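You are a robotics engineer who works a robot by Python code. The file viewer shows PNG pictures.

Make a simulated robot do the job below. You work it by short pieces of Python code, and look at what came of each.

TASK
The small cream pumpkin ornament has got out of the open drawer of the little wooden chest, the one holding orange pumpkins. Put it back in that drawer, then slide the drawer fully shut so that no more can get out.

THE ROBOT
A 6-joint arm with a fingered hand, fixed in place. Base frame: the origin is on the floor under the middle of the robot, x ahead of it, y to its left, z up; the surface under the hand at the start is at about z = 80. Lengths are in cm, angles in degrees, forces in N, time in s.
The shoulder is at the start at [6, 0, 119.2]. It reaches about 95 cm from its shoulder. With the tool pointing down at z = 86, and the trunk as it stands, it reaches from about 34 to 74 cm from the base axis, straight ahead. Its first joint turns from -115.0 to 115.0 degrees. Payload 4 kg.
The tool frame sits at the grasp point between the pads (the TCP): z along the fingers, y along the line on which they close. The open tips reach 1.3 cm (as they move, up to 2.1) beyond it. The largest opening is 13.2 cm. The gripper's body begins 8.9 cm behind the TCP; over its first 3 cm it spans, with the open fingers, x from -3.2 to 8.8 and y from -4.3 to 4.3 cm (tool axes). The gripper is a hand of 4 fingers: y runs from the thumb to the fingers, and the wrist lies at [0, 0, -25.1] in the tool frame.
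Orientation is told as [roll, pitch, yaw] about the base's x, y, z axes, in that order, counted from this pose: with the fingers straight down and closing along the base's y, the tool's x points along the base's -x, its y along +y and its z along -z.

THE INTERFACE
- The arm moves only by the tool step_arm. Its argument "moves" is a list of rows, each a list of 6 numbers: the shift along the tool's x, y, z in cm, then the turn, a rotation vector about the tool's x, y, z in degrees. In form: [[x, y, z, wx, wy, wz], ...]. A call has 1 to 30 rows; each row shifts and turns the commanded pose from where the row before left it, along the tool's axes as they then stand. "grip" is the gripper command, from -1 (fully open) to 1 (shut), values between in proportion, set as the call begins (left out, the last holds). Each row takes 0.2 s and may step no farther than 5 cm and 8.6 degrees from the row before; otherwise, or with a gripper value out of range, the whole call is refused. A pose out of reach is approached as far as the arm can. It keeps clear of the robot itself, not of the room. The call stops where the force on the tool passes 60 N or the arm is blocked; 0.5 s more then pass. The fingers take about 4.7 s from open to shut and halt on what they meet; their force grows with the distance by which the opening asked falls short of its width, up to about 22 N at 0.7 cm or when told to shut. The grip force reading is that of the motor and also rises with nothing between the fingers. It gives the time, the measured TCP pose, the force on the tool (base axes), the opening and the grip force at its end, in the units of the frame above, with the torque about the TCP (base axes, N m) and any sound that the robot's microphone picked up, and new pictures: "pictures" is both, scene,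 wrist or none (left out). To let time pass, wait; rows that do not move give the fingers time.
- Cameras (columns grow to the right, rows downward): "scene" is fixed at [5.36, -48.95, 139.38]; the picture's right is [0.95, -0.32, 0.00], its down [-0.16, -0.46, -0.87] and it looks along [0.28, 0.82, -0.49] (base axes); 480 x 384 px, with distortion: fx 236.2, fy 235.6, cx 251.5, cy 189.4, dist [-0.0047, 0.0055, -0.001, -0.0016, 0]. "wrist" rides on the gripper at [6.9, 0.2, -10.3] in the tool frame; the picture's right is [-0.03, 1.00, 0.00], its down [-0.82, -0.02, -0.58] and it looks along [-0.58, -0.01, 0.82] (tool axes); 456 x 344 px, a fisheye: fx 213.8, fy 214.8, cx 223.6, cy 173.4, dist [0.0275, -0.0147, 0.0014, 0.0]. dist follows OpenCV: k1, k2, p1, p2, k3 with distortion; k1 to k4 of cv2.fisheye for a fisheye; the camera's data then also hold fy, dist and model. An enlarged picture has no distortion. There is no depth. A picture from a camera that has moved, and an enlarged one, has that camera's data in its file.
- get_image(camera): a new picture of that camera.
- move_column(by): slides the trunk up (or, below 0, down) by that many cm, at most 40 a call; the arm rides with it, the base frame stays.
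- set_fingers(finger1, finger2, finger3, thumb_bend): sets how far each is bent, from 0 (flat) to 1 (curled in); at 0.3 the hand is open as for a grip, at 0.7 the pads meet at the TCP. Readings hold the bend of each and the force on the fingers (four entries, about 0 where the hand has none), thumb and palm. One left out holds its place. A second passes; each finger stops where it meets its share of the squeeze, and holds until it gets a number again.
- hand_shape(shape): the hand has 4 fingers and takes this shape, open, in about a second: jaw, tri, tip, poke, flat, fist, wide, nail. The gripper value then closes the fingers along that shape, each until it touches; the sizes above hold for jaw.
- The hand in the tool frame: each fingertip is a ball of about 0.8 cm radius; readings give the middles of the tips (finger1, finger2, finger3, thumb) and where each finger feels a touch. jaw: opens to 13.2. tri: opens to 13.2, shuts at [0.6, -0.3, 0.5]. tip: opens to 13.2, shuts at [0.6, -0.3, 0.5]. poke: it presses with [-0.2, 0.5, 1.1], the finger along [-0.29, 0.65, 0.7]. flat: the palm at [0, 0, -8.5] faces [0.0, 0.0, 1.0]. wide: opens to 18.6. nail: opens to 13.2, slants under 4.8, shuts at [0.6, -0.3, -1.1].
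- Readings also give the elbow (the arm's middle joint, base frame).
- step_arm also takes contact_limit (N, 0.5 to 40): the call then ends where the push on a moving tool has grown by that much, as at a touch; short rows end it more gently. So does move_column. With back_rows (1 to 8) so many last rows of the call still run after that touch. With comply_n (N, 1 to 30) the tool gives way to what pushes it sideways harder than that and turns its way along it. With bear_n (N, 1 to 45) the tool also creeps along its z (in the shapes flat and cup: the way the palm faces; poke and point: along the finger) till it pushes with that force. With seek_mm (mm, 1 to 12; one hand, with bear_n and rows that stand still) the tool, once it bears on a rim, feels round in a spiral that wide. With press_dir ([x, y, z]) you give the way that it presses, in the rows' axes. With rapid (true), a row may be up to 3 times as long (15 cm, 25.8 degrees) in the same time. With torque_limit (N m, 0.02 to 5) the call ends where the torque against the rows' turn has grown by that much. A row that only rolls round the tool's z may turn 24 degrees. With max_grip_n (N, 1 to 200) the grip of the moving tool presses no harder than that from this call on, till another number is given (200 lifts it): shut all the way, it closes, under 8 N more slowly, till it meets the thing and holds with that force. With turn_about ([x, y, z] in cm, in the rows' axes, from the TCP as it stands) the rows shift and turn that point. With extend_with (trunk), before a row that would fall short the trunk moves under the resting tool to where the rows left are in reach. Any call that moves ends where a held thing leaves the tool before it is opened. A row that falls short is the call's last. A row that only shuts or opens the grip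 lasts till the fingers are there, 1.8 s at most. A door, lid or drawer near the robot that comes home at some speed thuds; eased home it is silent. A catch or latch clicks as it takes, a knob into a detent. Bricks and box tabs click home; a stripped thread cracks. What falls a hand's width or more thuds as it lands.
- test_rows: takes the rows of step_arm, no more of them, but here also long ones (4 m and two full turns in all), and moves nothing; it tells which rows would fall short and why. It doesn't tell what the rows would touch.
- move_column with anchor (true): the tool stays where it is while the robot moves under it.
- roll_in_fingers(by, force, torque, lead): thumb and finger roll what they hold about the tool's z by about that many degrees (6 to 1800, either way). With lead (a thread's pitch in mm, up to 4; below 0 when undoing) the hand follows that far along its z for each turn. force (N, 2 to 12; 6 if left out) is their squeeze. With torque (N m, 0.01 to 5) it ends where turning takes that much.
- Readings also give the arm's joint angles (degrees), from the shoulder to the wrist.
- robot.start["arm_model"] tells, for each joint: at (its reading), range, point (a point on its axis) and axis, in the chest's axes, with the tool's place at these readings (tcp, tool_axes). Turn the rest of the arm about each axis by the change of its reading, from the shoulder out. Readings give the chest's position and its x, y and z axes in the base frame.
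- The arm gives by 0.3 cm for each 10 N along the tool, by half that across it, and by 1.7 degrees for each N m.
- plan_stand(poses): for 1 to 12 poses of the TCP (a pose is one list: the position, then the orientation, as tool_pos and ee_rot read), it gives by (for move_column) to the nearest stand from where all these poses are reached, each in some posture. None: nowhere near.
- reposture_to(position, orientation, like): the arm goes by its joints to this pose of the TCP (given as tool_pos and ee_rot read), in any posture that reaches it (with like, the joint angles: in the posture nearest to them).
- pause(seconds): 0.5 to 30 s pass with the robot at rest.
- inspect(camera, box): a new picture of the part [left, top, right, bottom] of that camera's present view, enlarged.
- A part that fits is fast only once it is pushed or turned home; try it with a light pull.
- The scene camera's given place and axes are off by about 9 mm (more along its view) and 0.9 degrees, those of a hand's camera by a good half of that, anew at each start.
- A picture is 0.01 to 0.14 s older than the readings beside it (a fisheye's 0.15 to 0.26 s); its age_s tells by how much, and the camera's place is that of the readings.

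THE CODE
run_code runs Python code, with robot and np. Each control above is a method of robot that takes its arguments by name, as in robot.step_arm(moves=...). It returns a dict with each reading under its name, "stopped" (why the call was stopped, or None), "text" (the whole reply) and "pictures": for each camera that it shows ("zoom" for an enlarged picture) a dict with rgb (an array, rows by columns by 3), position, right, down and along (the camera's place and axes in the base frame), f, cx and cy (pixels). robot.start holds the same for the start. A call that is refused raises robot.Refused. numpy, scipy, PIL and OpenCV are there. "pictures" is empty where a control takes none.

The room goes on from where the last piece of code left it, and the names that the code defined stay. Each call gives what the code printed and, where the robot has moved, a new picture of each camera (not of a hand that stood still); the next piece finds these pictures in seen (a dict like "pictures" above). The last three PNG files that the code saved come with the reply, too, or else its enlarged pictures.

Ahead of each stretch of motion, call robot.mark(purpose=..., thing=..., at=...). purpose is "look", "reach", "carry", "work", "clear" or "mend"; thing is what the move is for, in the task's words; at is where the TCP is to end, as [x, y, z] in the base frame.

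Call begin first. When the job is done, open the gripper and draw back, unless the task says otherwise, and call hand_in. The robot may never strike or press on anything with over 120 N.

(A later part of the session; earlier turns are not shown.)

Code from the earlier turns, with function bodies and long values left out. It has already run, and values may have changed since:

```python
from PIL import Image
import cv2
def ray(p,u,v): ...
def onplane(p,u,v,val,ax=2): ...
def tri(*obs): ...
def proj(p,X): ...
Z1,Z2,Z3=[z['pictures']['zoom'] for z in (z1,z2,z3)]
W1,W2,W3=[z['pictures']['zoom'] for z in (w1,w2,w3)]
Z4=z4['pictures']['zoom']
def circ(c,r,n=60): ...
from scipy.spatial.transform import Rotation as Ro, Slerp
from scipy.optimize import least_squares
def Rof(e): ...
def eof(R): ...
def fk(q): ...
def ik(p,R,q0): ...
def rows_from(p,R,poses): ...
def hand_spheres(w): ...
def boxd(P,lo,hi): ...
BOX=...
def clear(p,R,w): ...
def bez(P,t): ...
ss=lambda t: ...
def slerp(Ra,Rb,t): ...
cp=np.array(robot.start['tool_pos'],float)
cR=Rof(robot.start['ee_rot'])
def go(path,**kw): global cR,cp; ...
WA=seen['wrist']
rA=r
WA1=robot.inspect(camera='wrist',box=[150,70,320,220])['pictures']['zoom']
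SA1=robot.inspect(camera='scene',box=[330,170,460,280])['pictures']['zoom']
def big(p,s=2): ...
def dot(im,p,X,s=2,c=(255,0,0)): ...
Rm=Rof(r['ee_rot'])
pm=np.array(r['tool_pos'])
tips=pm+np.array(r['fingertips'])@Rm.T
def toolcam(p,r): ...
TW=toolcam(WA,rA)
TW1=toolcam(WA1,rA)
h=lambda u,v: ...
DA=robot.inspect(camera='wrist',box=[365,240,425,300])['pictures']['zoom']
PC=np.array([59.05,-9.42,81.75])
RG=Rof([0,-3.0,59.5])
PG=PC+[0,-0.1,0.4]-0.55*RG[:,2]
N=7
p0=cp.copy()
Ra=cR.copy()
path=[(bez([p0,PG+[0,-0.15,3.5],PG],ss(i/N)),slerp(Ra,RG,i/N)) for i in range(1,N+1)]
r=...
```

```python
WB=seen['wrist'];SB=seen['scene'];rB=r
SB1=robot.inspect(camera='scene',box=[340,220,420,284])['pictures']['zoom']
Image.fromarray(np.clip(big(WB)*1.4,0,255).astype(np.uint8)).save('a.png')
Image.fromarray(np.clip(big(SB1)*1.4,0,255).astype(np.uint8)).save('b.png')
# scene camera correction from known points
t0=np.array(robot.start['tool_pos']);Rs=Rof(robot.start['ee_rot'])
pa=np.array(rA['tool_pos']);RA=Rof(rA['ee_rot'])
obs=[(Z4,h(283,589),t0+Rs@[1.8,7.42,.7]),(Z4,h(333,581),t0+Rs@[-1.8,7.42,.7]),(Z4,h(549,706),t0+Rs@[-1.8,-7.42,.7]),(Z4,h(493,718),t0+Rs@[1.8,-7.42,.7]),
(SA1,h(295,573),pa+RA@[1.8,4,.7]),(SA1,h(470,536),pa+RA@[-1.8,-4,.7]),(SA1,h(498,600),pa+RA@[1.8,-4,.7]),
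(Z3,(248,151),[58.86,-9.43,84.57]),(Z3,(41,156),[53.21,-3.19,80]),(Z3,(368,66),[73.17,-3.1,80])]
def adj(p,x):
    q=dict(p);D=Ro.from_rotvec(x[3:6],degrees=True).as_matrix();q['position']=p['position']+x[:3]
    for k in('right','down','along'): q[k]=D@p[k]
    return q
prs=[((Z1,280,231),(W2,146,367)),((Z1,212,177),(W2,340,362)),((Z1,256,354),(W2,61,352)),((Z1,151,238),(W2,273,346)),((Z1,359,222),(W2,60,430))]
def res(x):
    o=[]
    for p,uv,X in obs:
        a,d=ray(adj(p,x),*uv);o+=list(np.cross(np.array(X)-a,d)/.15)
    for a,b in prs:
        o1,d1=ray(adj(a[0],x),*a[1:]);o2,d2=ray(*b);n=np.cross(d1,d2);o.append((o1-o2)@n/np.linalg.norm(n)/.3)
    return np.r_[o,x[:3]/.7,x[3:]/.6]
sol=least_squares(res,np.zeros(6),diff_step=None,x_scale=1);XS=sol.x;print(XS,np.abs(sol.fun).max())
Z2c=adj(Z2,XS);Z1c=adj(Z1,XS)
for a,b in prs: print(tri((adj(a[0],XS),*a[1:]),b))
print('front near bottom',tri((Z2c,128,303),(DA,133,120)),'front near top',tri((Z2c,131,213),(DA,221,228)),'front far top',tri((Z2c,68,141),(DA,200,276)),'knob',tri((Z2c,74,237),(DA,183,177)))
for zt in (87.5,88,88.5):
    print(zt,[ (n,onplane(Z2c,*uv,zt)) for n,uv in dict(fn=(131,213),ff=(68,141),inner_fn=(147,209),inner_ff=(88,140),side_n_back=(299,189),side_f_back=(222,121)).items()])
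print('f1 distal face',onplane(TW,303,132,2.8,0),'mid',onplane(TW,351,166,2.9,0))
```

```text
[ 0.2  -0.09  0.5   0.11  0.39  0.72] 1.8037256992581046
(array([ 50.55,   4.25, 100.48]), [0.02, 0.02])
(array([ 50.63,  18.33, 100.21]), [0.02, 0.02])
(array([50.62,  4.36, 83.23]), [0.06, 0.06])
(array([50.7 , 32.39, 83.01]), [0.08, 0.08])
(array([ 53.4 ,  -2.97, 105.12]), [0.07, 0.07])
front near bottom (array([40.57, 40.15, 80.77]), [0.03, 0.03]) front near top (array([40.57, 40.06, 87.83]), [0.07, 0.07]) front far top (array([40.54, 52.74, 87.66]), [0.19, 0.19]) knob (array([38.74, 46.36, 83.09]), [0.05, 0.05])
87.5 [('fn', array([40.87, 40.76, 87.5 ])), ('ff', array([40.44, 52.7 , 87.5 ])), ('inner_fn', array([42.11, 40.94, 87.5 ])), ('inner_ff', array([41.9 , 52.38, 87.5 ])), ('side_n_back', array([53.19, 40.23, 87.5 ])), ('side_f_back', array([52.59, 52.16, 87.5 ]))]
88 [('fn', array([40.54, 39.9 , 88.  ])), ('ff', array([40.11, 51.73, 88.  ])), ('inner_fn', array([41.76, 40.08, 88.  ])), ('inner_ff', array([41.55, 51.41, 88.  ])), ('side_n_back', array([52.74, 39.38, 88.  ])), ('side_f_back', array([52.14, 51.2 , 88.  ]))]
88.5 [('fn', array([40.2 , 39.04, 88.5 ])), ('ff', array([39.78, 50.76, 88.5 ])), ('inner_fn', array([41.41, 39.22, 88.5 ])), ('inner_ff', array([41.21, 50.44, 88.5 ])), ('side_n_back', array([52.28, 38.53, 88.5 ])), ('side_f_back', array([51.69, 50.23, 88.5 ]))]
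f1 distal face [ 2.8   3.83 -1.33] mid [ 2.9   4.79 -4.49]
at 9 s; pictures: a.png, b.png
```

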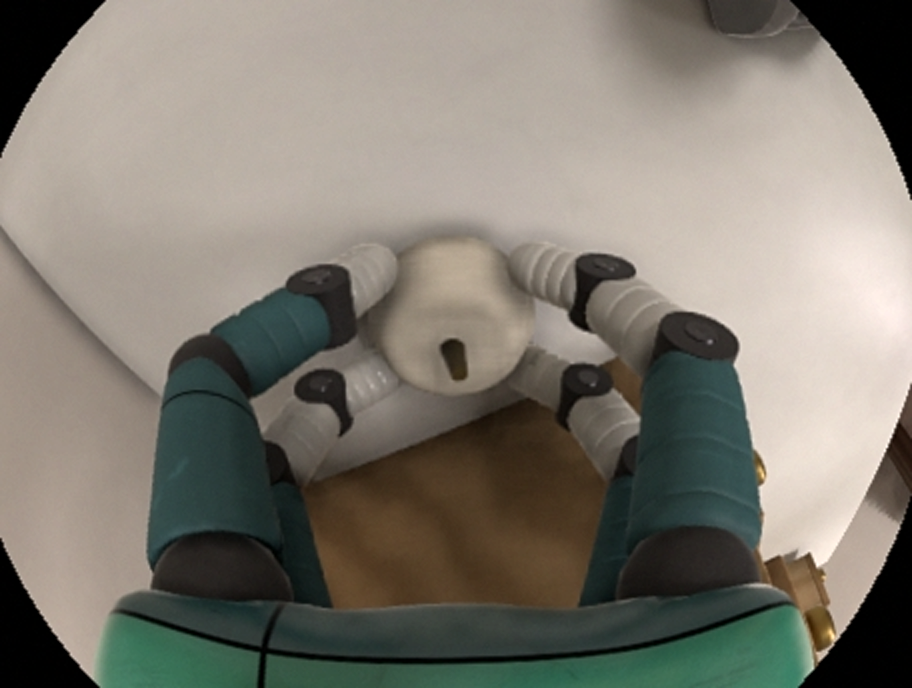

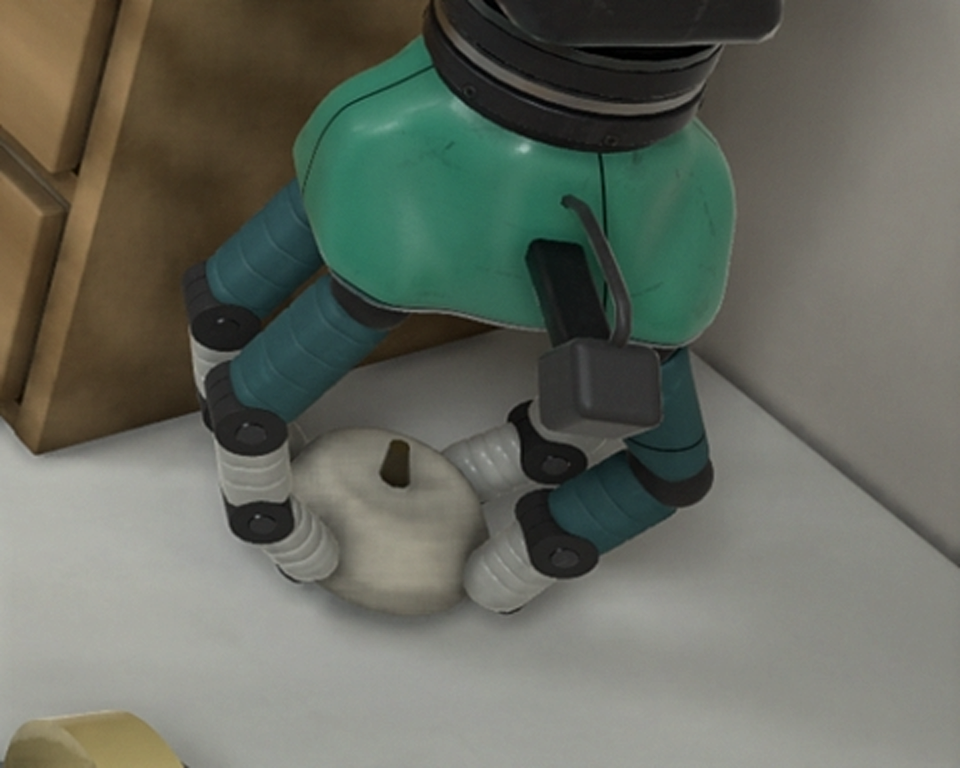

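```python
from scipy.interpolate import make_interp_spline, BSpline
BOX['chest']=([52.4,-3.15,80],[75,54,105.2]);BOX['knobs']=([50.3,3,82],[53,47.6,101.7]);BOX['drawer']=([40.5,40,80],[53,52.8,87.8])
RD=Rof([0,-3,0]);PH=np.array([45.0,46.0,93.5])
def spl(C,steps):
    C=np.array(C,float);k=3;n=len(C)
    s=BSpline(np.r_[[0]*k,np.linspace(0,1,n-k+1),[1]*k],C,k)(np.linspace(0,1,1500))
    L=np.r_[0,np.cumsum(np.linalg.norm(np.diff(s,axis=0),axis=1))]
    u=np.cumsum(steps)/np.sum(steps)
    return np.stack([np.interp(u*L[-1],L,s[:,j]) for j in range(3)],1),u,L[-1]
steps=[.6,1.3,2,2.5,3,3,3,3,3,3.3,3.6]+[4]*12+[3.5,3,2.3,1.5,.7]
P,u,L=spl([cp,cp+[-.1,-1,7],[56,-13.5,94],[45,-14,94],[42.5,-4,93.5],[42.5,20,93.5],[43.5,40,93.5],PH],steps)
Ra=cR.copy()
path=[(P[i],slerp(Ra,RD,ss((u[i]-.03)/.55))) for i in range(len(P))]
print(L,len(path),np.abs(rows_from(cp,cR,path)).max(0))
cl=[clear(*x,6.6) for x in path]
mins={k:min(c[k] for c in cl) for k in BOX};print(mins,[c['chest'] for c in cl])
t=robot.test_rows(moves=rows_from(cp,cR,path))['text'];print(t)
if 'every row is in reach' in t and min(mins.values())>0.9:
    robot.mark(purpose='carry',thing='small cream pumpkin ornament',at=[46.0,46.3,84.5])
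    r=go(path)
```

```text
80.43403552815712 28 [2.   3.69 2.48 0.38 0.   7.23]
{'chest': 1.1, 'knobs': 2.3, 'tape': 3.1, 'basket': 10.5, 'drawer': 3.5} [1.1, 1.3, 1.7, 2.2, 2.9, 3.7, 4.6, 5.7, 6.9, 7.5, 7.3, 6.4, 5.8, 6.1, 6.6, 6.8, 6.8, 6.7, 6.7, 6.5, 6.4, 6.2, 5.9, 5.6, 5.2, 4.8, 4.6, 4.4]
every row is in reach
fingertips at the last pose, as now bent (base frame): [[43.1, 48.4, 92.9], [46.7, 48.6, 93.0], [46.7, 43.6, 93.1], [43.0, 43.8, 92.9]]
t: 15.3
tool_pos: [44.9, 46.05, 93.27]
ee_rot: [0.0, -3.1, 0.2]
contact_force: [-0.6, -0.2, 0.6]
ft_torque: [0.01, -0.04, 0.01]
gripper_width: 3.38
grip_force: 5.5
shape: jaw
bend: [0.61, 0.6, 0.61, 0.6]
finger forces: [2.1, 3.4, 2.9, 0.0, 2.5, 0.1]
fingertips: [[1.8, 2.3, 0.43], [-1.82, 2.51, 0.45], [-1.76, -2.32, 0.43], [1.87, -2.19, 0.45]]
touch: [[1.47, 1.91, 0.67], [-1.5, 2.11, 0.82], [-1.48, -1.91, 0.68], [1.49, -1.67, 0.69]]
joint angles: [-50.8, 58.4, 0.0, 75.4, -3.4, 44.3, -37.2]
elbow: [28.28, 27.25, 136.47]
joints allow a turn about the tool's z of: [210.0, -130.0]
trunk travel left (down, up): [-89.9, 9.1]
chest position: [0.03, 0.08, 119.23]
chest axes: [[1.0, 0.0, 0.0], [0.0, 1.0, -0.0001], [0.0, 0.0001, 1.0]]
aim [45.  46.  93.5] [-0. -3.  0.]
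at 15 s; pictures: scene, wrist
```

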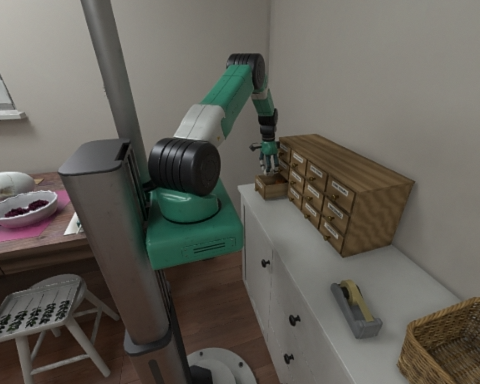

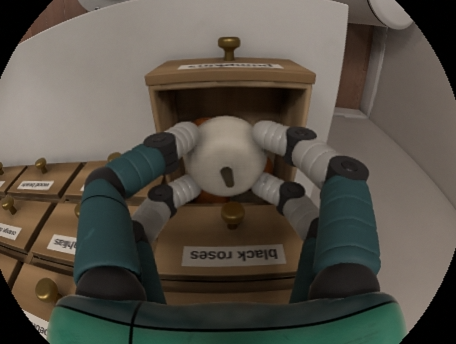

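```python
WC=seen['wrist'];SC=seen['scene'];rC=r
WC1=robot.inspect(camera='wrist',box=[135,30,325,235])['pictures']['zoom']
SC1=robot.inspect(camera='scene',box=[232,140,312,204])['pictures']['zoom']
for p in (WC,WC1,SC1): print({a:b for a,b in p.items() if a!='rgb'},p['rgb'].shape)
gam=lambda im:(255*(im/255.)**0.6).astype(np.uint8)
Image.fromarray(gam(big(WC))).save('a.png');Image.fromarray(gam(big(WC1))).save('b.png');Image.fromarray(gam(big(SC1))).save('c.png')
```

```text
{'position': array([ 37.45,  46.21, 103.35]), 'right': array([0.02, 1.  , 0.  ]), 'down': array([ 0.78, -0.02,  0.62]), 'along': array([ 0.62, -0.01, -0.78]), 'f': 213.8, 'cx': 223.6, 'cy': 173.4, 'fy': 214.8, 'dist': array([ 0.03, -0.01,  0.  ,  0.  ]), 'model': 'fisheye', 'age_s': 0.209} (344, 456, 3)
{'position': array([ 37.45,  46.21, 103.35]), 'right': array([0.02, 1.  , 0.  ]), 'down': array([ 0.78, -0.02,  0.62]), 'along': array([ 0.62, -0.01, -0.78]), 'f': 389.0, 'cx': 210.6, 'cy': 332.3, 'age_s': 0.209} (456, 456, 3)
{'position': array([  5.36, -48.95, 139.38]), 'right': array([ 0.95, -0.32,  0.  ]), 'down': array([-0.16, -0.46, -0.87]), 'along': array([ 0.28,  0.82, -0.49]), 'f': 1412.6, 'cx': 116.9, 'cy': 296.1, 'age_s': 0.053} (384, 480, 3)
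at 15 s; pictures: a.png, b.png, c.png
```

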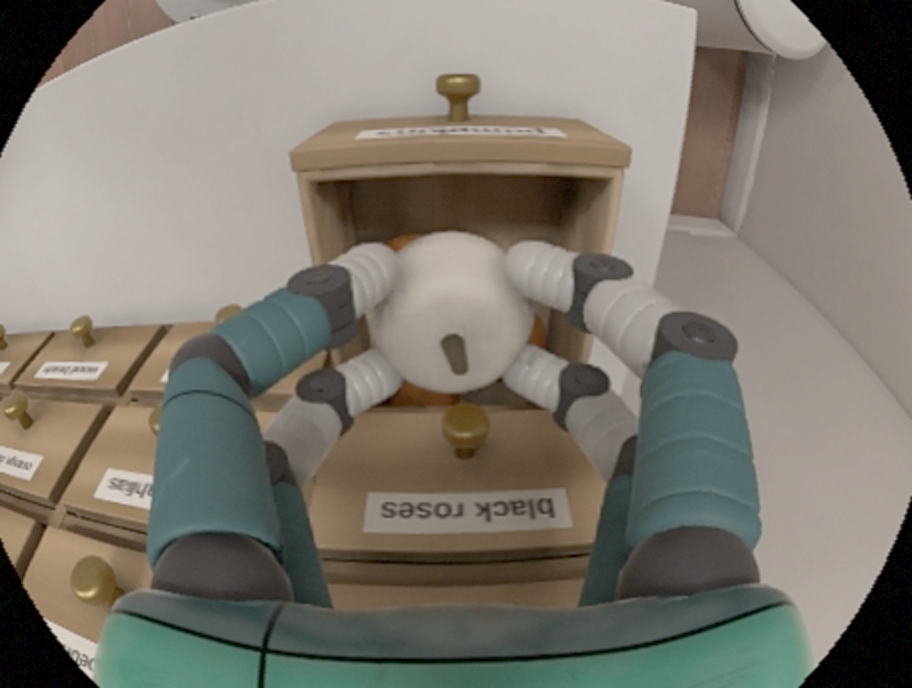

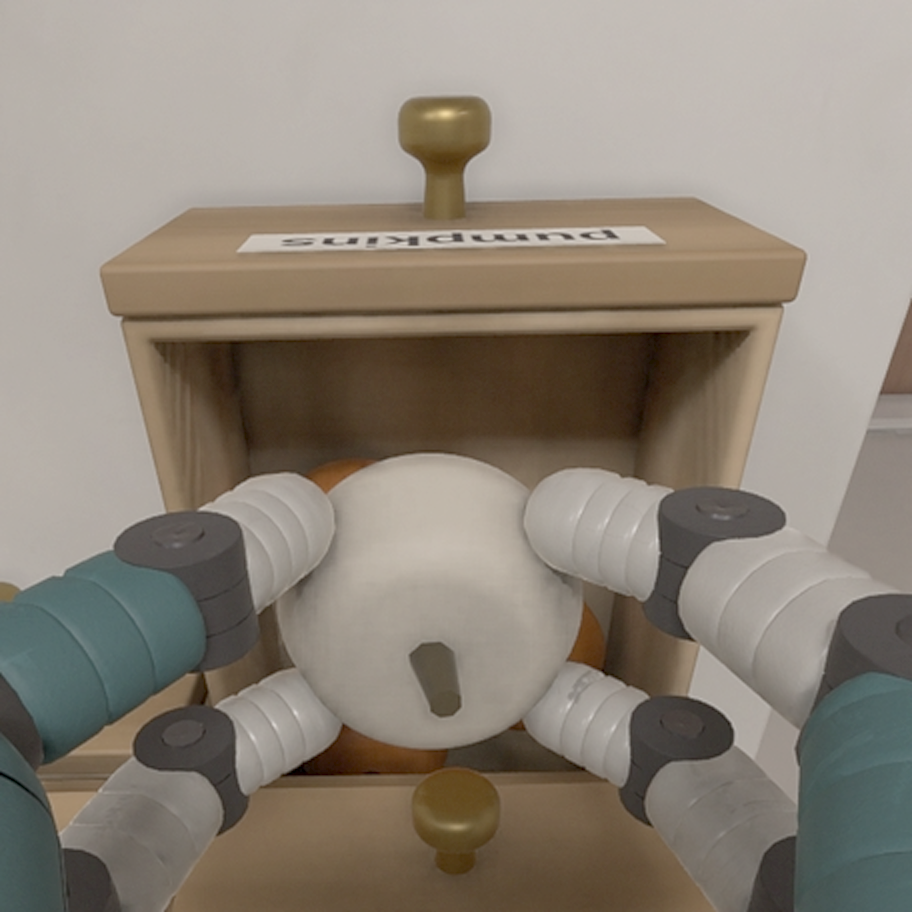

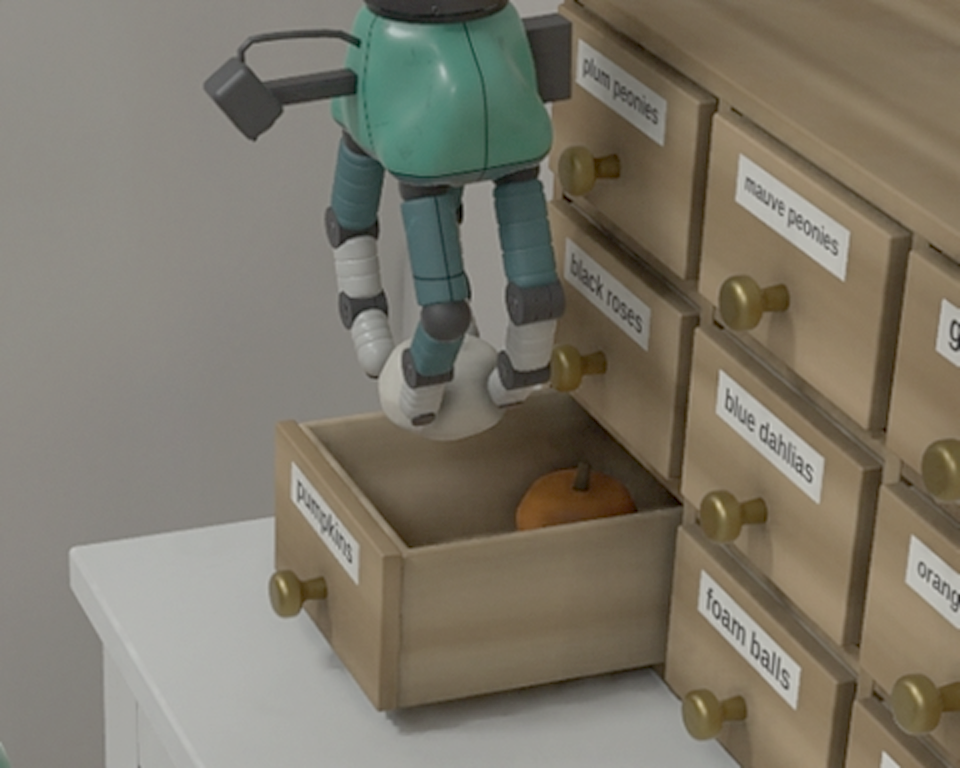

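```python
SC1c=adj(SC1,XS)
print('knob head',tri((SC1c,*h(287,593)),(WC1,*h(445,124))))
print('knob root',tri((SC1c,*h(322,587)),(WC1,*h(445,214))))
print('front near top',tri((SC1c,*h(385,556)),(WC1,*h(101,269))))
print('front far top',tri((SC1c,*h(276,424)),(WC1,*h(806,253))))
print('front near bot',tri((SC1c,*h(381,711)),(WC1,*h(190,209))))
print('inner near',tri((SC1c,*h(412,547)),(WC1,*h(152,341))))
print('inner far',tri((SC1c,*h(309,428)),(WC1,*h(752,330))))
print('upper knob',tri((SC1c,*h(566,368)),(WC1,*h(456,803))))
print('held stem tip',tri((SC1c,*h(447,328)),(WC1,*h(446,704))),np.array(rC['tool_pos']))
for zt in(87.2,87.5):
  print(zt,[onplane(WC1,*h(*uv),zt) for uv in[(152,341),(752,330),(188,505),(713,485)]])
for zt in(81,81.3,81.6):
  print(zt,[onplane(WC1,*h(*uv),zt) for uv in[(233,345),(657,337),(249,470),(636,470)]])
for zt in (83,83.5):
  print('orange1 edge',[onplane(WC1,*h(*uv),zt) for uv in[(308,474),(325,463),(345,459),(372,461)]])
  print('orange2 edge',[onplane(WC1,*h(*uv),zt) for uv in[(584,602),(603,650),(515,728)]])
  print('orange3 edge',[onplane(WC1,*h(*uv),zt) for uv in[(305,765),(447,755)]])
print('orange stem',onplane(SC1c,*h(584,464),85.8),onplane(SC1c,*h(584,464),86.1))
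TS=toolcam(SC1c,rC)
for y in(-1.5,0,1.5,3): print('box',y,onplane(TS,*h(570,15),y,1),onplane(TS,*h(570,95),y,1))
TS4=toolcam(adj(Z4,XS),robot.start);print('box corner',tri((TS,*h(571,20)),(TS4,*h(572,392))))
print('pumpkin bottom',onplane(TS,*h(445,439),0,1),'centre',onplane(TS,*h(443,386),0,1))
for uv in [(131*0+147,545),(155,420),(170,352),(738,345),(748,430),(762,520)]: print(onplane(TW,*h(*uv),2.3,0))
```

```text
knob head (array([38.83, 46.7 , 82.92]), [0.08, 0.08])
knob root (array([40.45, 46.73, 82.9 ]), [0.0, 0.0])
front near top (array([40.59, 40.27, 87.64]), [0.08, 0.08])
front far top (array([40.62, 53.28, 87.34]), [0.07, 0.07])
front near bot (array([40.6 , 40.28, 80.61]), [0.05, 0.05])
inner near (array([41.93, 40.86, 87.49]), [0.09, 0.09])
inner far (array([41.95, 52.68, 87.22]), [0.01, 0.01])
upper knob (array([51.02, 46.76, 91.28]), [0.05, 0.05])
held stem tip (array([45.6 , 46.46, 93.98]), [0.07, 0.07]) [44.9  46.05 93.27]
87.2 [array([41.92, 40.79, 87.2 ]), array([41.94, 52.69, 87.2 ]), array([45.5 , 40.77, 87.2 ]), array([45.25, 52.62, 87.2 ])]
87.5 [array([41.83, 40.89, 87.5 ]), array([41.86, 52.57, 87.5 ]), array([45.35, 40.87, 87.5 ]), array([45.1, 52.5, 87.5])]
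81 [array([43.78, 40.92, 81.  ]), array([43.8, 52.6, 81. ]), array([47.45, 40.78, 81.  ]), array([47.69, 52.62, 81.  ])]
81.3 [array([43.69, 40.99, 81.3 ]), array([43.71, 52.52, 81.3 ]), array([47.32, 40.86, 81.3 ]), array([47.56, 52.53, 81.3 ])]
81.6 [array([43.61, 41.06, 81.6 ]), array([43.63, 52.43, 81.6 ]), array([47.19, 40.93, 81.6 ]), array([47.42, 52.45, 81.6 ])]
orange1 edge [array([46.71, 42.9 , 83.  ]), array([46.4, 43.4, 83. ]), array([46.29, 43.97, 83.  ]), array([46.36, 44.71, 83.  ])]
orange2 edge [array([51.17, 51.08, 83.  ]), array([53.08, 51.92, 83.  ]), array([56.52, 49.22, 83.  ])]
orange3 edge [array([58.24, 41.52, 83.  ]), array([57.83, 46.79, 83.  ])]
orange1 edge [array([46.48, 42.98, 83.5 ]), array([46.18, 43.47, 83.5 ]), array([46.07, 44.02, 83.5 ]), array([46.15, 44.74, 83.5 ])]
orange2 edge [array([50.83, 50.96, 83.5 ]), array([52.7 , 51.78, 83.5 ]), array([56.06, 49.14, 83.5 ])]
orange3 edge [array([57.73, 41.63, 83.5 ]), array([57.33, 46.78, 83.5 ])]
orange stem [52.82 48.33 85.8 ] [52.55 47.79 86.1 ]
box -1.5 [ -5.13  -1.5  -13.39] [ -5.14  -1.5  -10.25]
box 0 [ -5.81  -0.   -12.83] [-5.82 -0.   -9.63]
box 1.5 [ -6.49   1.5  -12.26] [-6.5   1.5  -9.02]
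box 3 [ -7.17   3.   -11.69] [-7.17  3.   -8.4 ]
box corner (array([ -5.75,  -0.22, -12.75]), [0.04, 0.04])
pumpkin bottom [-0.33  0.    4.07] centre [-0.29  0.    1.68]
[ 2.3  -4.08 -8.4 ]
[ 2.3  -5.24 -6.  ]
[ 2.3  -6.12 -3.91]
[ 2.3   6.19 -4.09]
[ 2.3   4.93 -6.48]
[ 2.3   4.26 -8.17]
at 15 s; pictures: none, as the robot has not moved
```

```python
def hand2(yt):
    f=(yt-2.35)/1.75;d=np.array([3.87+1.2*f,-1.35-.15*f]);m=np.array([4.82+.75*f,-4.5-.3*f]);t=np.array([yt,.5]);b=np.array([3.1,-8.6])
    S=[]
    for sx in(-1,1):
        for sy in(-1,1):
            for a,c,rr in((t,d,.75),(d,m,.85),(m,b,1.0)):
                for s in np.linspace(0,1,6):
                    q=a+(c-a)*s;S.append((sx*1.82,sy*q[0],q[1],rr))
            for c,rr in((d,.85),(m,.95)):
                for ang in np.linspace(0,2*np.pi,10,endpoint=False):
                    for dx in(-.9,.9): S.append((sx*1.82+dx,sy*(c[0]+(rr-.1)*np.cos(ang)),c[1]+(rr-.1)*np.sin(ang),.1))
            S.append((sx*2,sy*3.1,-9.8,1.4))
    for z in(-9.8,-10.8,-11.8,-12.8): S.append((-5.4,0,z,.45))
    S+=[(0,0,-15,3.4),(0,0,-19,4.3),(0,0,-25.1,5.8)]
    return np.array(S)
def sbox(P,lo,hi):
    q=np.maximum(np.array(lo)-P,P-np.array(hi));return np.linalg.norm(np.maximum(q,0),axis=1)+np.minimum(q.max(1),0)
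def pump(P,c,R=2.6,hh=1.75):
    d=P-np.array(c);return np.hypot(np.maximum(np.hypot(d[:,0],d[:,1])-(R-hh+.15),0),np.maximum(abs(d[:,2])-.15,0))-(hh-.15)
OB={'front':lambda P:sbox(P,[40.5,40.2,80.6],[41.92,53.3,87.5]),'near':lambda P:sbox(P,[41,40.3,80.6],[60,40.87,87.35]),'far':lambda P:sbox(P,[41,52.6,80.6],[60,53.2,87.35]),
'face':lambda P:sbox(P,[52.4,-3,88.6],[75,54.5,105.2]),'k2':lambda P:sbox(P,[50.4,45.7,90.2],[53,47.8,92.4]),'k3':lambda P:sbox(P,[50.4,45.7,98.7],[53,47.8,101.2]),
'o1':lambda P:pump(P,[48.9,44.15,82.75]),'o1s':lambda P:sbox(P,[48.6,43.85,84],[49.2,44.45,85.7]),'o2':lambda P:pump(P,[53.3,49.3,82.75])}
PT=np.array([-.1,0.05,1.1])
PS=np.array([(PT[0]+.95*np.cos(a),PT[1]+.95*np.sin(a),PT[2],1.68) for a in np.linspace(0,2*np.pi,12,endpoint=False)])
HS=np.vstack([hand2(2.35),hand2(2.8)])
def cl2(p,R,S):
    P=p+S[:,:3]@R.T;return {k:float((f(P)-S[:,3]).min()) for k,f in OB.items()}
from scipy.optimize import minimize
def cons(x,m):
    R=Rof(x[3:]*10);p=x[:3]-R@PT
    a=list(cl2(p,R,HS).values());b=list(cl2(p+[0,0,82.8-x[2]],R,PS).values())
    a[4]-=.3;a[5]-=.3
    return np.array(a+b)-m
for m in(.15,.3):
  for y0 in(-2,0,2):
    s=minimize(lambda x:x[2]+.15*(x[3]**2+(x[4]+.3)**2)+.01*x[5]**2,[45.2,48,85,.8,-.6,y0],method='SLSQP',constraints={'type':'ineq','fun':cons,'args':(m,)},bounds=[(None,None)]*2+[(82.8,90),(-2,2),(-2,0),(-6,6)])
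    R=Rof(s.x[3:]*10);print(m,s.success,s.x[:3],s.x[3:]*10,{k:round(v,2) for k,v in cl2(s.x[:3]-R@PT,R,HS).items()})
TC1=toolcam(WC1,rC)
for z in(.9,1.1,1.4): print(onplane(TC1,*h(431,600),z),onplane(TC1,*h(279,600),z),onplane(TC1,*h(583,600),z))
im=gam(big(WC1))
for c in([48.9,44.15,82.75],[53.3,49.3,82.75]): dot(im,WC1,circ(c,2.6))
Image.fromarray(im).save('a.png')
```

```text
0.15 True [45.18 47.98 84.81] [ 8.94 -3.99 -0.2 ] {'front': 0.15, 'near': 1.14, 'far': 0.15, 'face': 2.24, 'k2': 3.13, 'k3': 0.45, 'o1': 0.15, 'o1s': 0.9, 'o2': 3.92}
0.15 True [45.18 47.98 84.81] [ 8.94 -3.99 -0.2 ] {'front': 0.15, 'near': 1.14, 'far': 0.15, 'face': 2.24, 'k2': 3.13, 'k3': 0.45, 'o1': 0.15, 'o1s': 0.9, 'o2': 3.92}
0.15 True [45.18 47.98 84.81] [ 8.94 -3.99 -0.2 ] {'front': 0.15, 'near': 1.14, 'far': 0.15, 'face': 2.24, 'k2': 3.13, 'k3': 0.45, 'o1': 0.15, 'o1s': 0.9, 'o2': 3.92}
0.3 True [45.35 48.36 85.12] [12.51 -4.97 -0.26] {'front': 0.3, 'near': 1.26, 'far': 0.3, 'face': 2.25, 'k2': 3.38, 'k3': 0.6, 'o1': 0.3, 'o1s': 0.75, 'o2': 4.08}
0.3 True [45.35 48.36 85.12] [12.51 -4.97 -0.26] {'front': 0.3, 'near': 1.26, 'far': 0.3, 'face': 2.25, 'k2': 3.38, 'k3': 0.6, 'o1': 0.3, 'o1s': 0.75, 'o2': 4.08}
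0.3 True [45.35 48.36 85.12] [12.51 -4.97 -0.26] {'front': 0.3, 'near': 1.26, 'far': 0.3, 'face': 2.25, 'k2': 3.38, 'k3': 0.6, 'o1': 0.3, 'o1s': 0.75, 'o2': 4.08}
[0.18 0.2  0.9 ] [ 0.24 -2.37  0.9 ] [0.12 2.77 0.9 ]
[0.07 0.2  1.1 ] [ 0.13 -2.41  1.1 ] [0.01 2.81 1.1 ]
[-0.11  0.2   1.4 ] [-0.05 -2.48  1.4 ] [-0.17  2.88  1.4 ]
at 15 s; pictures: a.png
```

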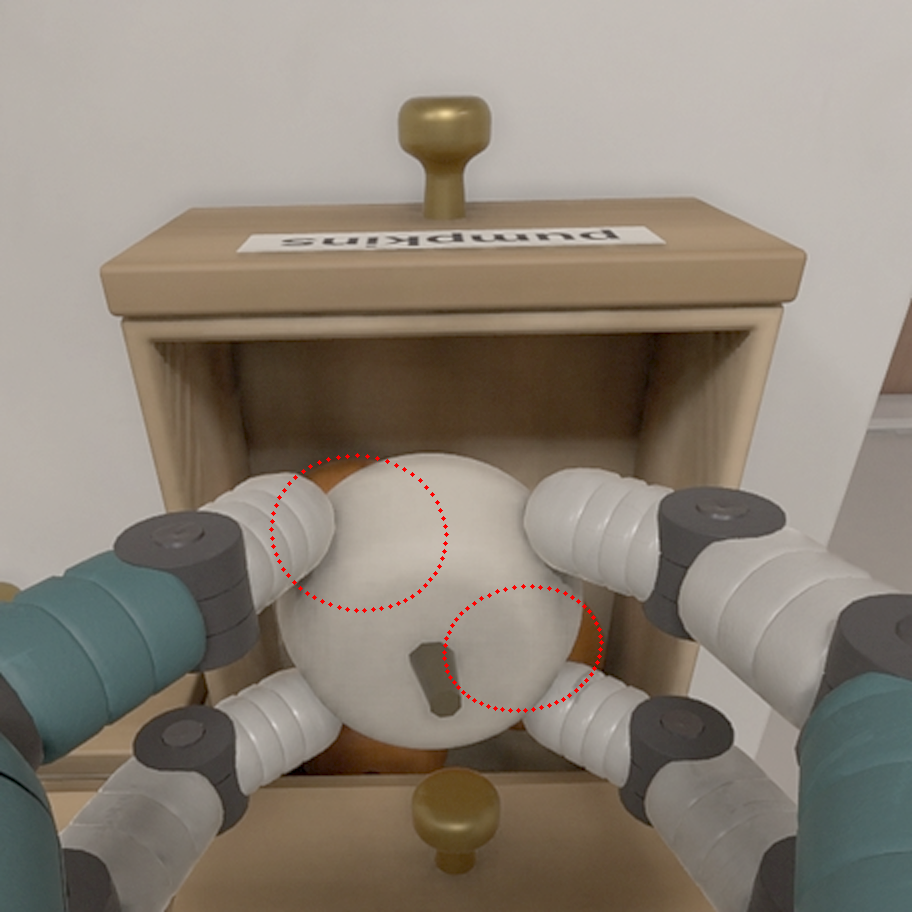

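```python
RP=Rof([11.5,-4.7,0]);PP=np.array([45.28,48.15,84.85])-RP@PT
N=8;p0=cp.copy();Ra=cR.copy()
path=[(bez([p0,PP+[-.25,-.8,4.5],PP],ss(i/N)),slerp(Ra,RP,ss(i/N/.8))) for i in range(1,N+1)]
A=np.vstack([hand2(2.35),PS])
for x in path:
    c=cl2(*x,A);k=min(c,key=c.get);print(x[0],k,round(c[k],2))
robot.mark(purpose='carry',thing='small cream pumpkin ornament',at=[float(v) for v in PP])
r=go(path,contact_limit=3.5)
WD=robot.get_image(camera='wrist')['pictures']['wrist'];rD=r
SD1=robot.inspect(camera='scene',box=[232,140,312,204])['pictures']['zoom']
Image.fromarray(gam(big(WD))).save('a.png');Image.fromarray(gam(big(SD1))).save('b.png')
```

```text
[44.99 46.09 93.23] k3 1.73
[44.96 46.33 92.5 ] k3 1.08
[44.94 46.66 91.4 ] k3 0.32
[44.94 47.01 90.05] k3 0.32
[44.98 47.35 88.61] k3 0.35
[45.02 47.62 87.28] front 0.26
[45.07 47.81 86.29] front 0.22
[45.09 47.88 85.91] front 0.22
t: 19.3
tool_pos: [44.98, 47.75, 86.37]
ee_rot: [11.5, -4.6, 0.1]
contact_force: [0.1, 0.0, 1.1]
ft_torque: [0.02, 0.0, -0.01]
gripper_width: 3.24
grip_force: 6.6
shape: jaw
bend: [0.61, 0.6, 0.61, 0.61]
finger forces: [3.4, 6.2, 4.5, 0.0, 3.7, 0.0]
fingertips: [[1.8, 2.3, 0.43], [-1.82, 2.38, 0.42], [-1.76, -2.32, 0.43], [1.91, -2.09, 0.42]]
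touch: [[1.56, 2.04, 0.87], [-1.43, 2.07, 0.99], [-1.45, -2.02, 0.88], [1.49, -1.68, 0.86]]
joint angles: [-49.1, 63.3, 0.0, 82.3, 10.4, 23.1, -50.6]
elbow: [29.8, 27.66, 133.51]
joints allow a turn about the tool's z of: [220.0, -120.0]
trunk travel left (down, up): [-89.9, 9.1]
chest position: [0.04, 0.06, 119.23]
chest axes: [[1.0, 0.0, -0.0001], [0.0, 1.0, 0.0], [0.0001, 0.0, 1.0]]
stopped in row 8: the force on the tool changed by as much as was asked; the commanded pose now lies on the row's line, as far along as the tool got
aim [45.09 47.88 85.91] [11.5 -4.7  0. ]
at 19 s; pictures: scene, wrist, a.png, b.png
```

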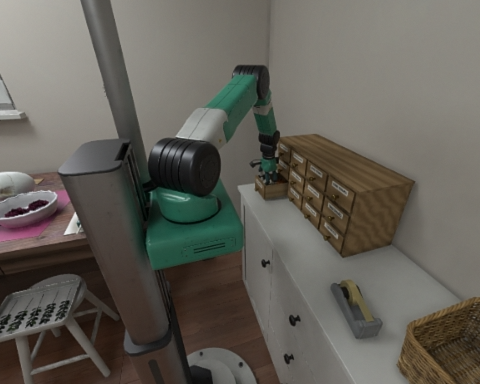

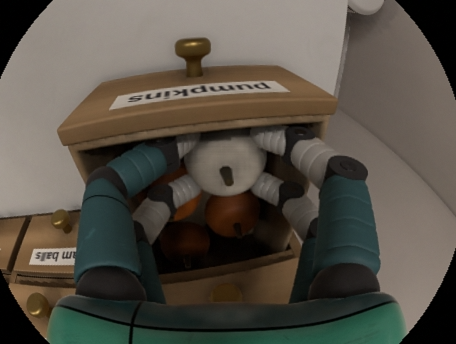

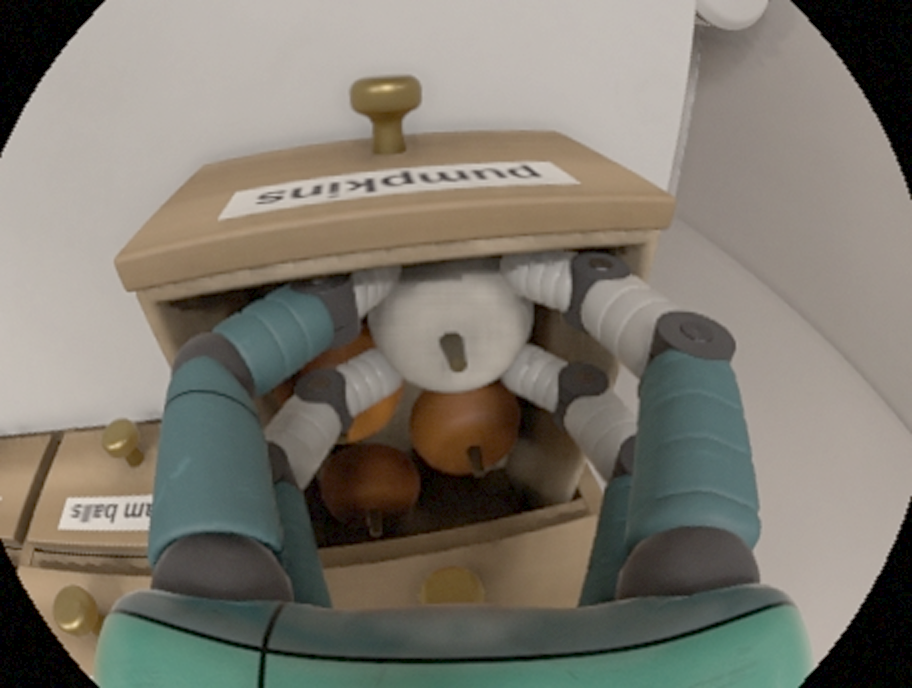

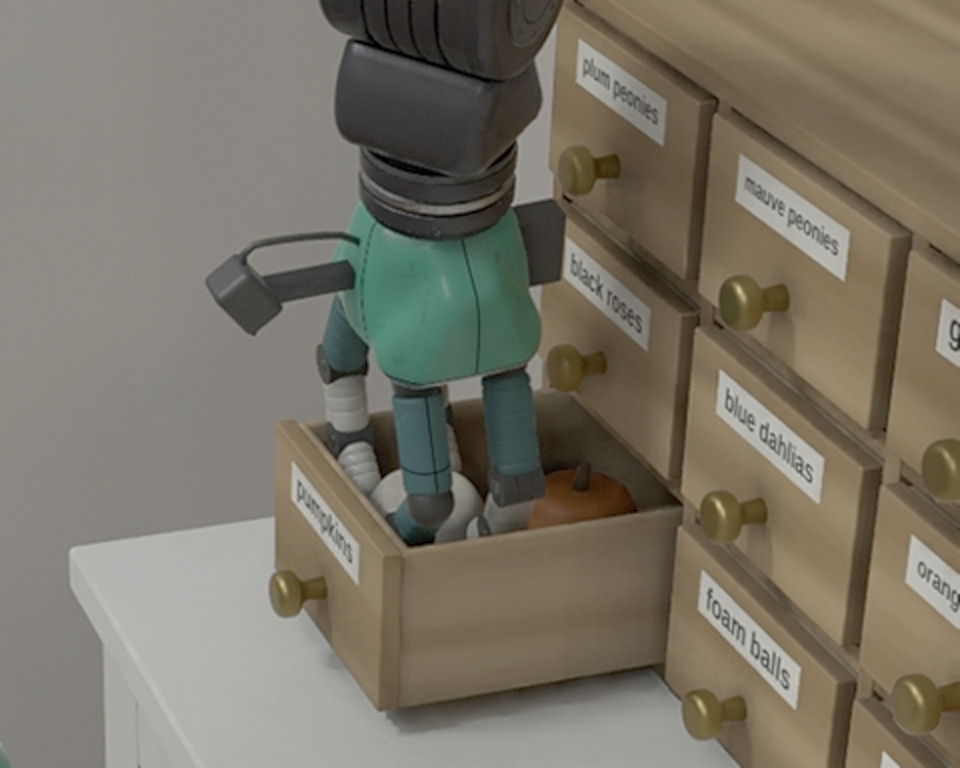

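```python
WD1=robot.inspect(camera='wrist',box=[110,95,340,280])['pictures']['zoom']
im=gam(big(WD1))
pc=cp+cR@PT;print(pc)
for c in([48.9,44.15,82.75],[53.3,49.3,82.75]): dot(im,WD1,circ(c,2.6))
dot(im,WD1,circ([pc[0],pc[1],82.75],2.6),c=(0,255,0))
dot(im,WD1,np.linspace([41.92,40.87,87.35],[41.92,52.6,87.35],30),c=(0,0,255));dot(im,WD1,np.linspace([53,52.6,87.35],[41.92,52.6,87.35],30),c=(0,0,255))
Image.fromarray(im).save('a.png')
print({k:round(v,2) for k,v in cl2(cp,cR,A).items()})
```

```text
[45.16 48.02 85.31]
{'front': 0.13, 'near': 1.36, 'far': 0.77, 'face': 2.35, 'k2': 3.61, 'k3': 0.62, 'o1': 0.69, 'o1s': 1.05, 'o2': 3.5}
at 19 s; pictures: a.png
```

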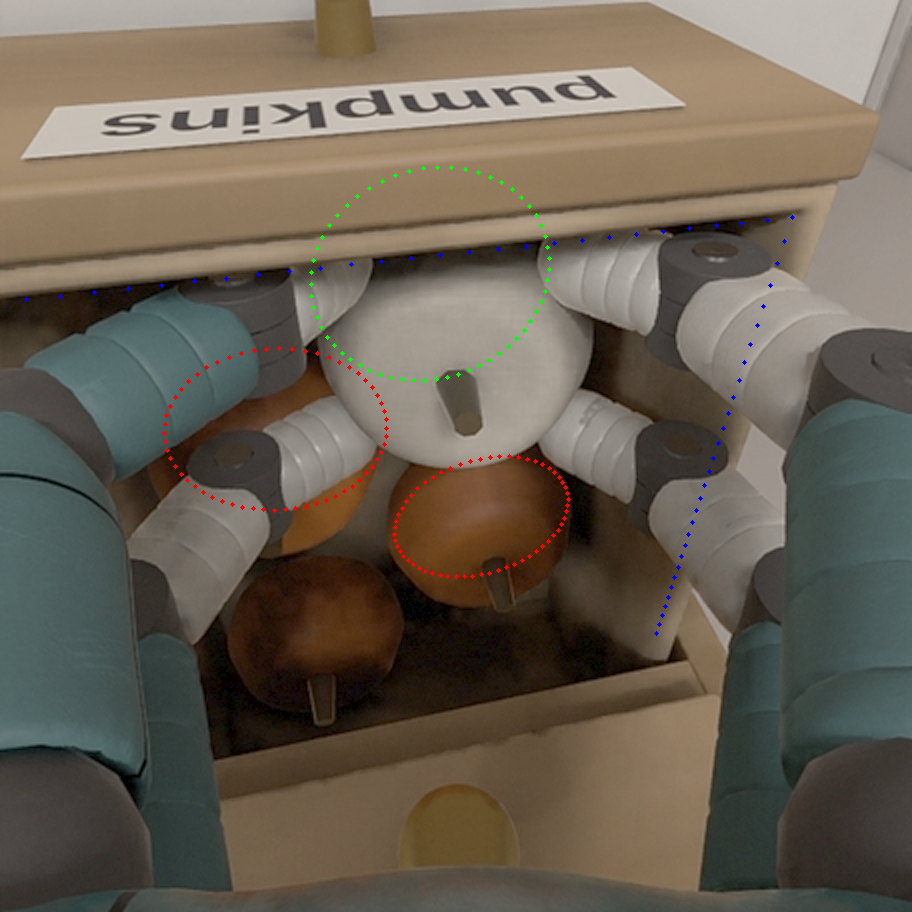

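```python
robot.mark(purpose='clear',thing='small cream pumpkin ornament',at=[float(v) for v in cp])
r=go([(cp,cR)]*2,grip=0.32)
```

```text
t: 20.8
tool_pos: [44.97, 47.43, 86.15]
ee_rot: [11.3, -4.4, 0.0]
contact_force: [2.4, -13.3, -2.8]
mean force: [0.1, -5.77, -1.02]
ft_torque: [0.13, -0.01, -0.04]
gripper_width: 4.29
grip_force: 0.1
shape: jaw
bend: [0.56, 0.56, 0.57, 0.57]
finger forces: [4.8, 6.5, 0.1, 0.0, 0.1, 0.0]
fingertips: [[1.76, 2.94, 0.61], [-1.85, 3.03, 0.58], [-1.83, -3.04, 0.48], [1.91, -2.93, 0.59]]
touch: [[1.87, 5.31, -1.21], [-1.73, 5.31, -1.06], -, -]
joint angles: [-48.9, 63.3, 0.0, 82.6, 10.6, 23.0, -50.9]
elbow: [29.95, 27.32, 133.3]
joints allow a turn about the tool's z of: [220.0, -120.0]
trunk travel left (down, up): [-89.9, 9.1]
chest position: [0.07, -0.08, 119.29]
chest axes: [[1.0, 0.0, -0.0002], [0.0, 1.0, 0.0009], [0.0002, -0.0009, 1.0]]
aim [44.98 47.75 86.37] [11.5 -4.6  0.1]
at 21 s; pictures: scene, wrist
```

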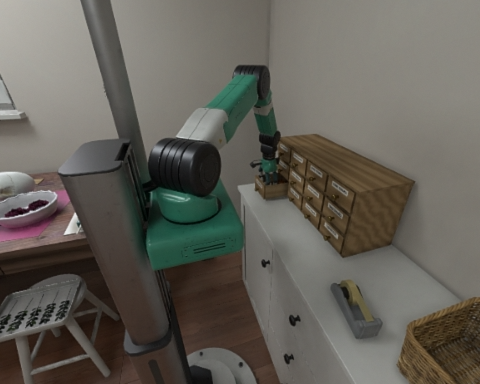

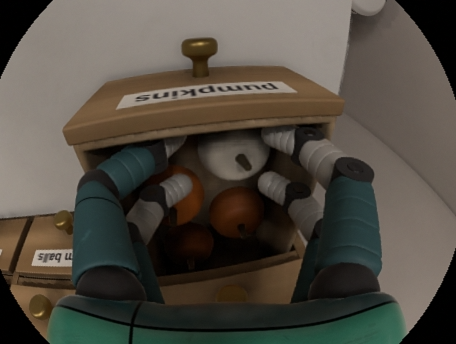

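```python
RU=Rof([0,-30,0]);PU=np.array([36.6,46.7,84.3])
OB['cream']=lambda P:pump(P,[45.6,49.2,82.75]);OB['knob']=lambda P:sbox(P,[38.3,45.65,81.85],[40.5,47.75,83.95])
Ra=cR.copy()
first=np.array([45.08,47.1,86.45])
steps=[.7,1.2,1.5,1.5,1.5,1.5,1.6,1.6,1.6,1.6,1.6,1.5,1.3,1,.6]
P,u,L=spl([first,first+[0,-.3,2.2],[44.9,46.7,90.6],[41,46.7,91.2],[36.6,46.7,90.6],[35.9,46.7,86.5],PU],steps)
path=[(first,Ra)]+[(P[i],slerp(Ra,RU,ss((u[i]-.08)/.92))) for i in range(len(P))]
H=hand2(3.0);q=np.array(r['joint angles']);worst=[]
for x in path:
    c=cl2(*x,H);k=min(c,key=c.get);q=ik(*x,q);print(x[0],k,round(c[k],2),round(c['near'],2),round(c['far'],2),q);worst.append(c[k])
t=robot.test_rows(moves=rows_from(cp,cR,path))['text'];print(t)
if 'every row is in reach' in t and min(worst)>0.1:
    robot.mark(purpose='clear',thing='small cream pumpkin ornament',at=[float(v) for v in path[4][0]])
    r=go(path[:5])
    if not r['stopped']:
        robot.mark(purpose='reach',thing='open drawer',at=[float(v) for v in PU])
        r=go(path[5:])
```

```text
[45.08 47.1  86.45] front 0.26 0.48 1.09 [-48.57  62.51   0.    83.84  11.11  22.38 -51.86]
[45.08 47.02 87.04] front 0.3 0.66 1.45 [-48.52  61.76   0.    84.25  10.98  22.72 -51.77]
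[45.05 46.9  88.05] front 0.35 1.0 1.96 [-48.46  60.47   0.    84.94  10.7   23.3  -51.52]
[44.86 46.78 89.3 ] front 0.6 1.81 2.61 [-48.82  58.74   0.    86.18   8.78  23.45 -49.44]
[44.15 46.72 90.33] front 0.92 2.58 3.25 [-50.02  56.88   0.    88.39   4.57  22.42 -44.54]
[42.97 46.7  90.8 ] front 1.29 2.9 3.52 [-51.98  55.4    0.    91.19  -2.47  20.43 -36.28]
[41.71 46.7  90.98] front 1.48 3.13 3.67 [-54.33  54.37   0.    93.88 -12.93  18.65 -24.3 ]
[40.35 46.7  90.99] front 2.04 3.6 4.05 [-57.13  53.69  -0.    96.41 -27.18  17.85  -8.16]
[39.01 46.7  90.8 ] front 2.34 3.58 4.04 [-60.1   53.55   0.    98.47 -41.84  18.56   8.64]
[37.77 46.7  90.25] front 2.08 3.5 3.85 [-63.01  54.17  -0.    99.86 -54.07  20.48  23.1 ]
[36.87 46.7  89.25] front 1.81 3.4 3.62 [-65.51  55.69   0.   100.35 -62.9   22.96  33.95]
[36.38 46.7  87.99] front 1.62 3.3 3.42 [-67.36  57.78  -0.   100.01 -68.73  25.42  41.35]
[36.23 46.7  86.73] front 1.67 3.11 3.23 [-68.48  59.9    0.    99.22 -72.27  27.31  45.89]
[36.3  46.7  85.62] front 1.62 2.87 2.91 [-68.96  61.69   0.    98.32 -74.37  28.37  48.46]
[36.46 46.7  84.79] front 1.46 2.71 2.74 [-69.    62.96   0.    97.58 -75.58  28.72  49.76]
[36.6 46.7 84.3] front 1.32 2.58 2.61 [-68.89  63.66   0.    97.13 -76.16  28.7   50.29]
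every row is in reach
fingertips at the last pose, as now bent (base frame): [[35.3, 49.8, 82.8], [38.4, 49.9, 84.6], [38.4, 43.8, 84.7], [35.2, 43.8, 82.8]]
t: 22.4
tool_pos: [44.08, 46.8, 90.15]
ee_rot: [10.5, -6.7, 0.1]
contact_force: [-0.1, -0.1, 0.1]
ft_torque: [0.02, -0.02, 0.0]
gripper_width: 4.32
grip_force: 0.1
shape: jaw
bend: [0.56, 0.56, 0.57, 0.57]
finger forces: [0.1, 0.1, 0.0, 0.1, 0.0, 0.1]
fingertips: [[1.77, 3.16, 0.64], [-1.88, 3.08, 0.61], [-1.83, -3.04, 0.48], [1.91, -2.93, 0.59]]
joint angles: [-50.1, 57.1, 0.0, 87.9, 4.5, 22.9, -44.5]
elbow: [28.29, 26.75, 137.28]
joints allow a turn about the tool's z of: [210.0, -130.0]
trunk travel left (down, up): [-89.9, 9.1]
chest position: [0.06, 0.03, 119.23]
chest axes: [[1.0, -0.0001, 0.0002], [0.0001, 1.0, 0.0001], [-0.0002, -0.0001, 1.0]]
aim [44.15 46.72 90.33] [10.6  -6.66 -0.1 ]
t: 25.0
tool_pos: [36.53, 46.75, 84.17]
ee_rot: [-0.2, -30.1, 0.2]
contact_force: [0.4, 0.7, -0.4]
ft_torque: [-0.01, -0.01, 0.01]
gripper_width: 4.43
grip_force: 0.2
shape: jaw
bend: [0.56, 0.56, 0.57, 0.57]
finger forces: [0.0, 0.0, 0.1, 0.0, 0.0, 0.1]
fingertips: [[1.77, 3.16, 0.64], [-1.88, 3.08, 0.61], [-1.83, -3.04, 0.48], [1.92, -3.2, 0.61]]
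joint angles: [-69.0, 64.0, 0.0, 96.7, -75.9, 29.0, 50.0]
elbow: [19.01, 34.5, 133.03]
joints allow a turn about the tool's z of: [120.0, -220.0]
trunk travel left (down, up): [-89.9, 9.1]
chest position: [0.08, 0.04, 119.23]
chest axes: [[1.0, 0.0, 0.0], [0.0, 1.0, 0.0], [0.0, 0.0, 1.0]]
aim [36.6 46.7 84.3] [ -0. -30.  -0.]
at 25 s; pictures: scene, wrist
```

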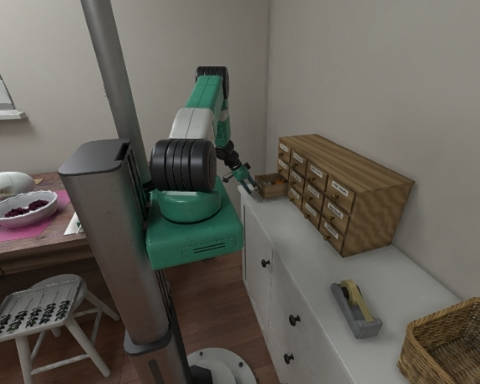

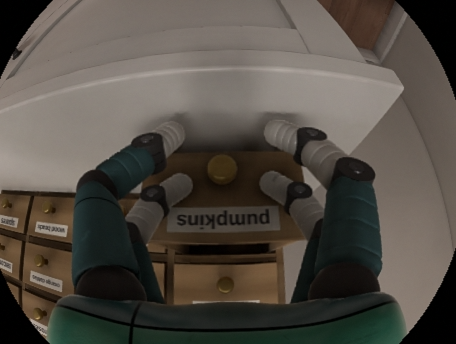

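```python
WE=seen['wrist'];rE=r
SE1=robot.inspect(camera='scene',box=[232,140,312,204])['pictures']['zoom']
Image.fromarray(gam(big(SE1))).save('a.png');Image.fromarray(gam(big(WE))).save('b.png')
print('closed face',onplane(SC1c,*h(679,528),87.5),onplane(SC1c,*h(664,672),80.65),onplane(SC1c,*h(838,680),87.5))
print('knobs',tri((WE,222,168),(WC1,*h(445,124))),tri((WE,226,284),(WC1,*h(456,803))))
q=np.array(r['joint angles'])
for x in np.linspace(36.6,50.2,8):
    p=np.array([x,46.7,84.3]);q=ik(p,RU,q);c=cl2(p,RU,H);print(x,q,[round(c[k],1) for k in('face','k2','k3')])
```

```text
closed face [52.54 38.93 87.5 ] [52.6  39.33 80.65] [52.79 26.6  87.5 ]
knobs (array([38.73, 46.65, 83.21]), [0.07, 0.07]) (array([50.5 , 46.69, 91.8 ]), [0.05, 0.05])
36.6 [-68.89  63.66   0.    97.13 -76.16  28.7   50.29] [13.7, 12.5, 13.9]
38.542857142857144 [-66.84  64.15  -0.    95.34 -75.45  28.35  47.28] [11.9, 10.8, 12.1]
40.48571428571429 [-64.86  64.71   0.    93.35 -74.37  28.03  43.96] [10.0, 9.1, 10.2]
42.42857142857143 [-62.93  65.34   0.    91.17 -72.94  27.75  40.33] [8.2, 7.5, 8.4]
44.371428571428574 [-61.07  66.05  -0.    88.78 -71.14  27.54  36.38] [6.4, 5.9, 6.6]
46.31428571428572 [-59.27  66.85   0.    86.18 -68.98  27.41  32.13] [4.6, 4.6, 4.9]
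48.25714285714286 [-57.54  67.75   0.    83.34 -66.46  27.39  27.57] [2.9, 3.4, 3.2]
50.2 [-55.87  68.75  -0.    80.27 -63.61  27.51  22.73] [1.3, 2.5, 1.6]
at 25 s; pictures: a.png, b.png
```

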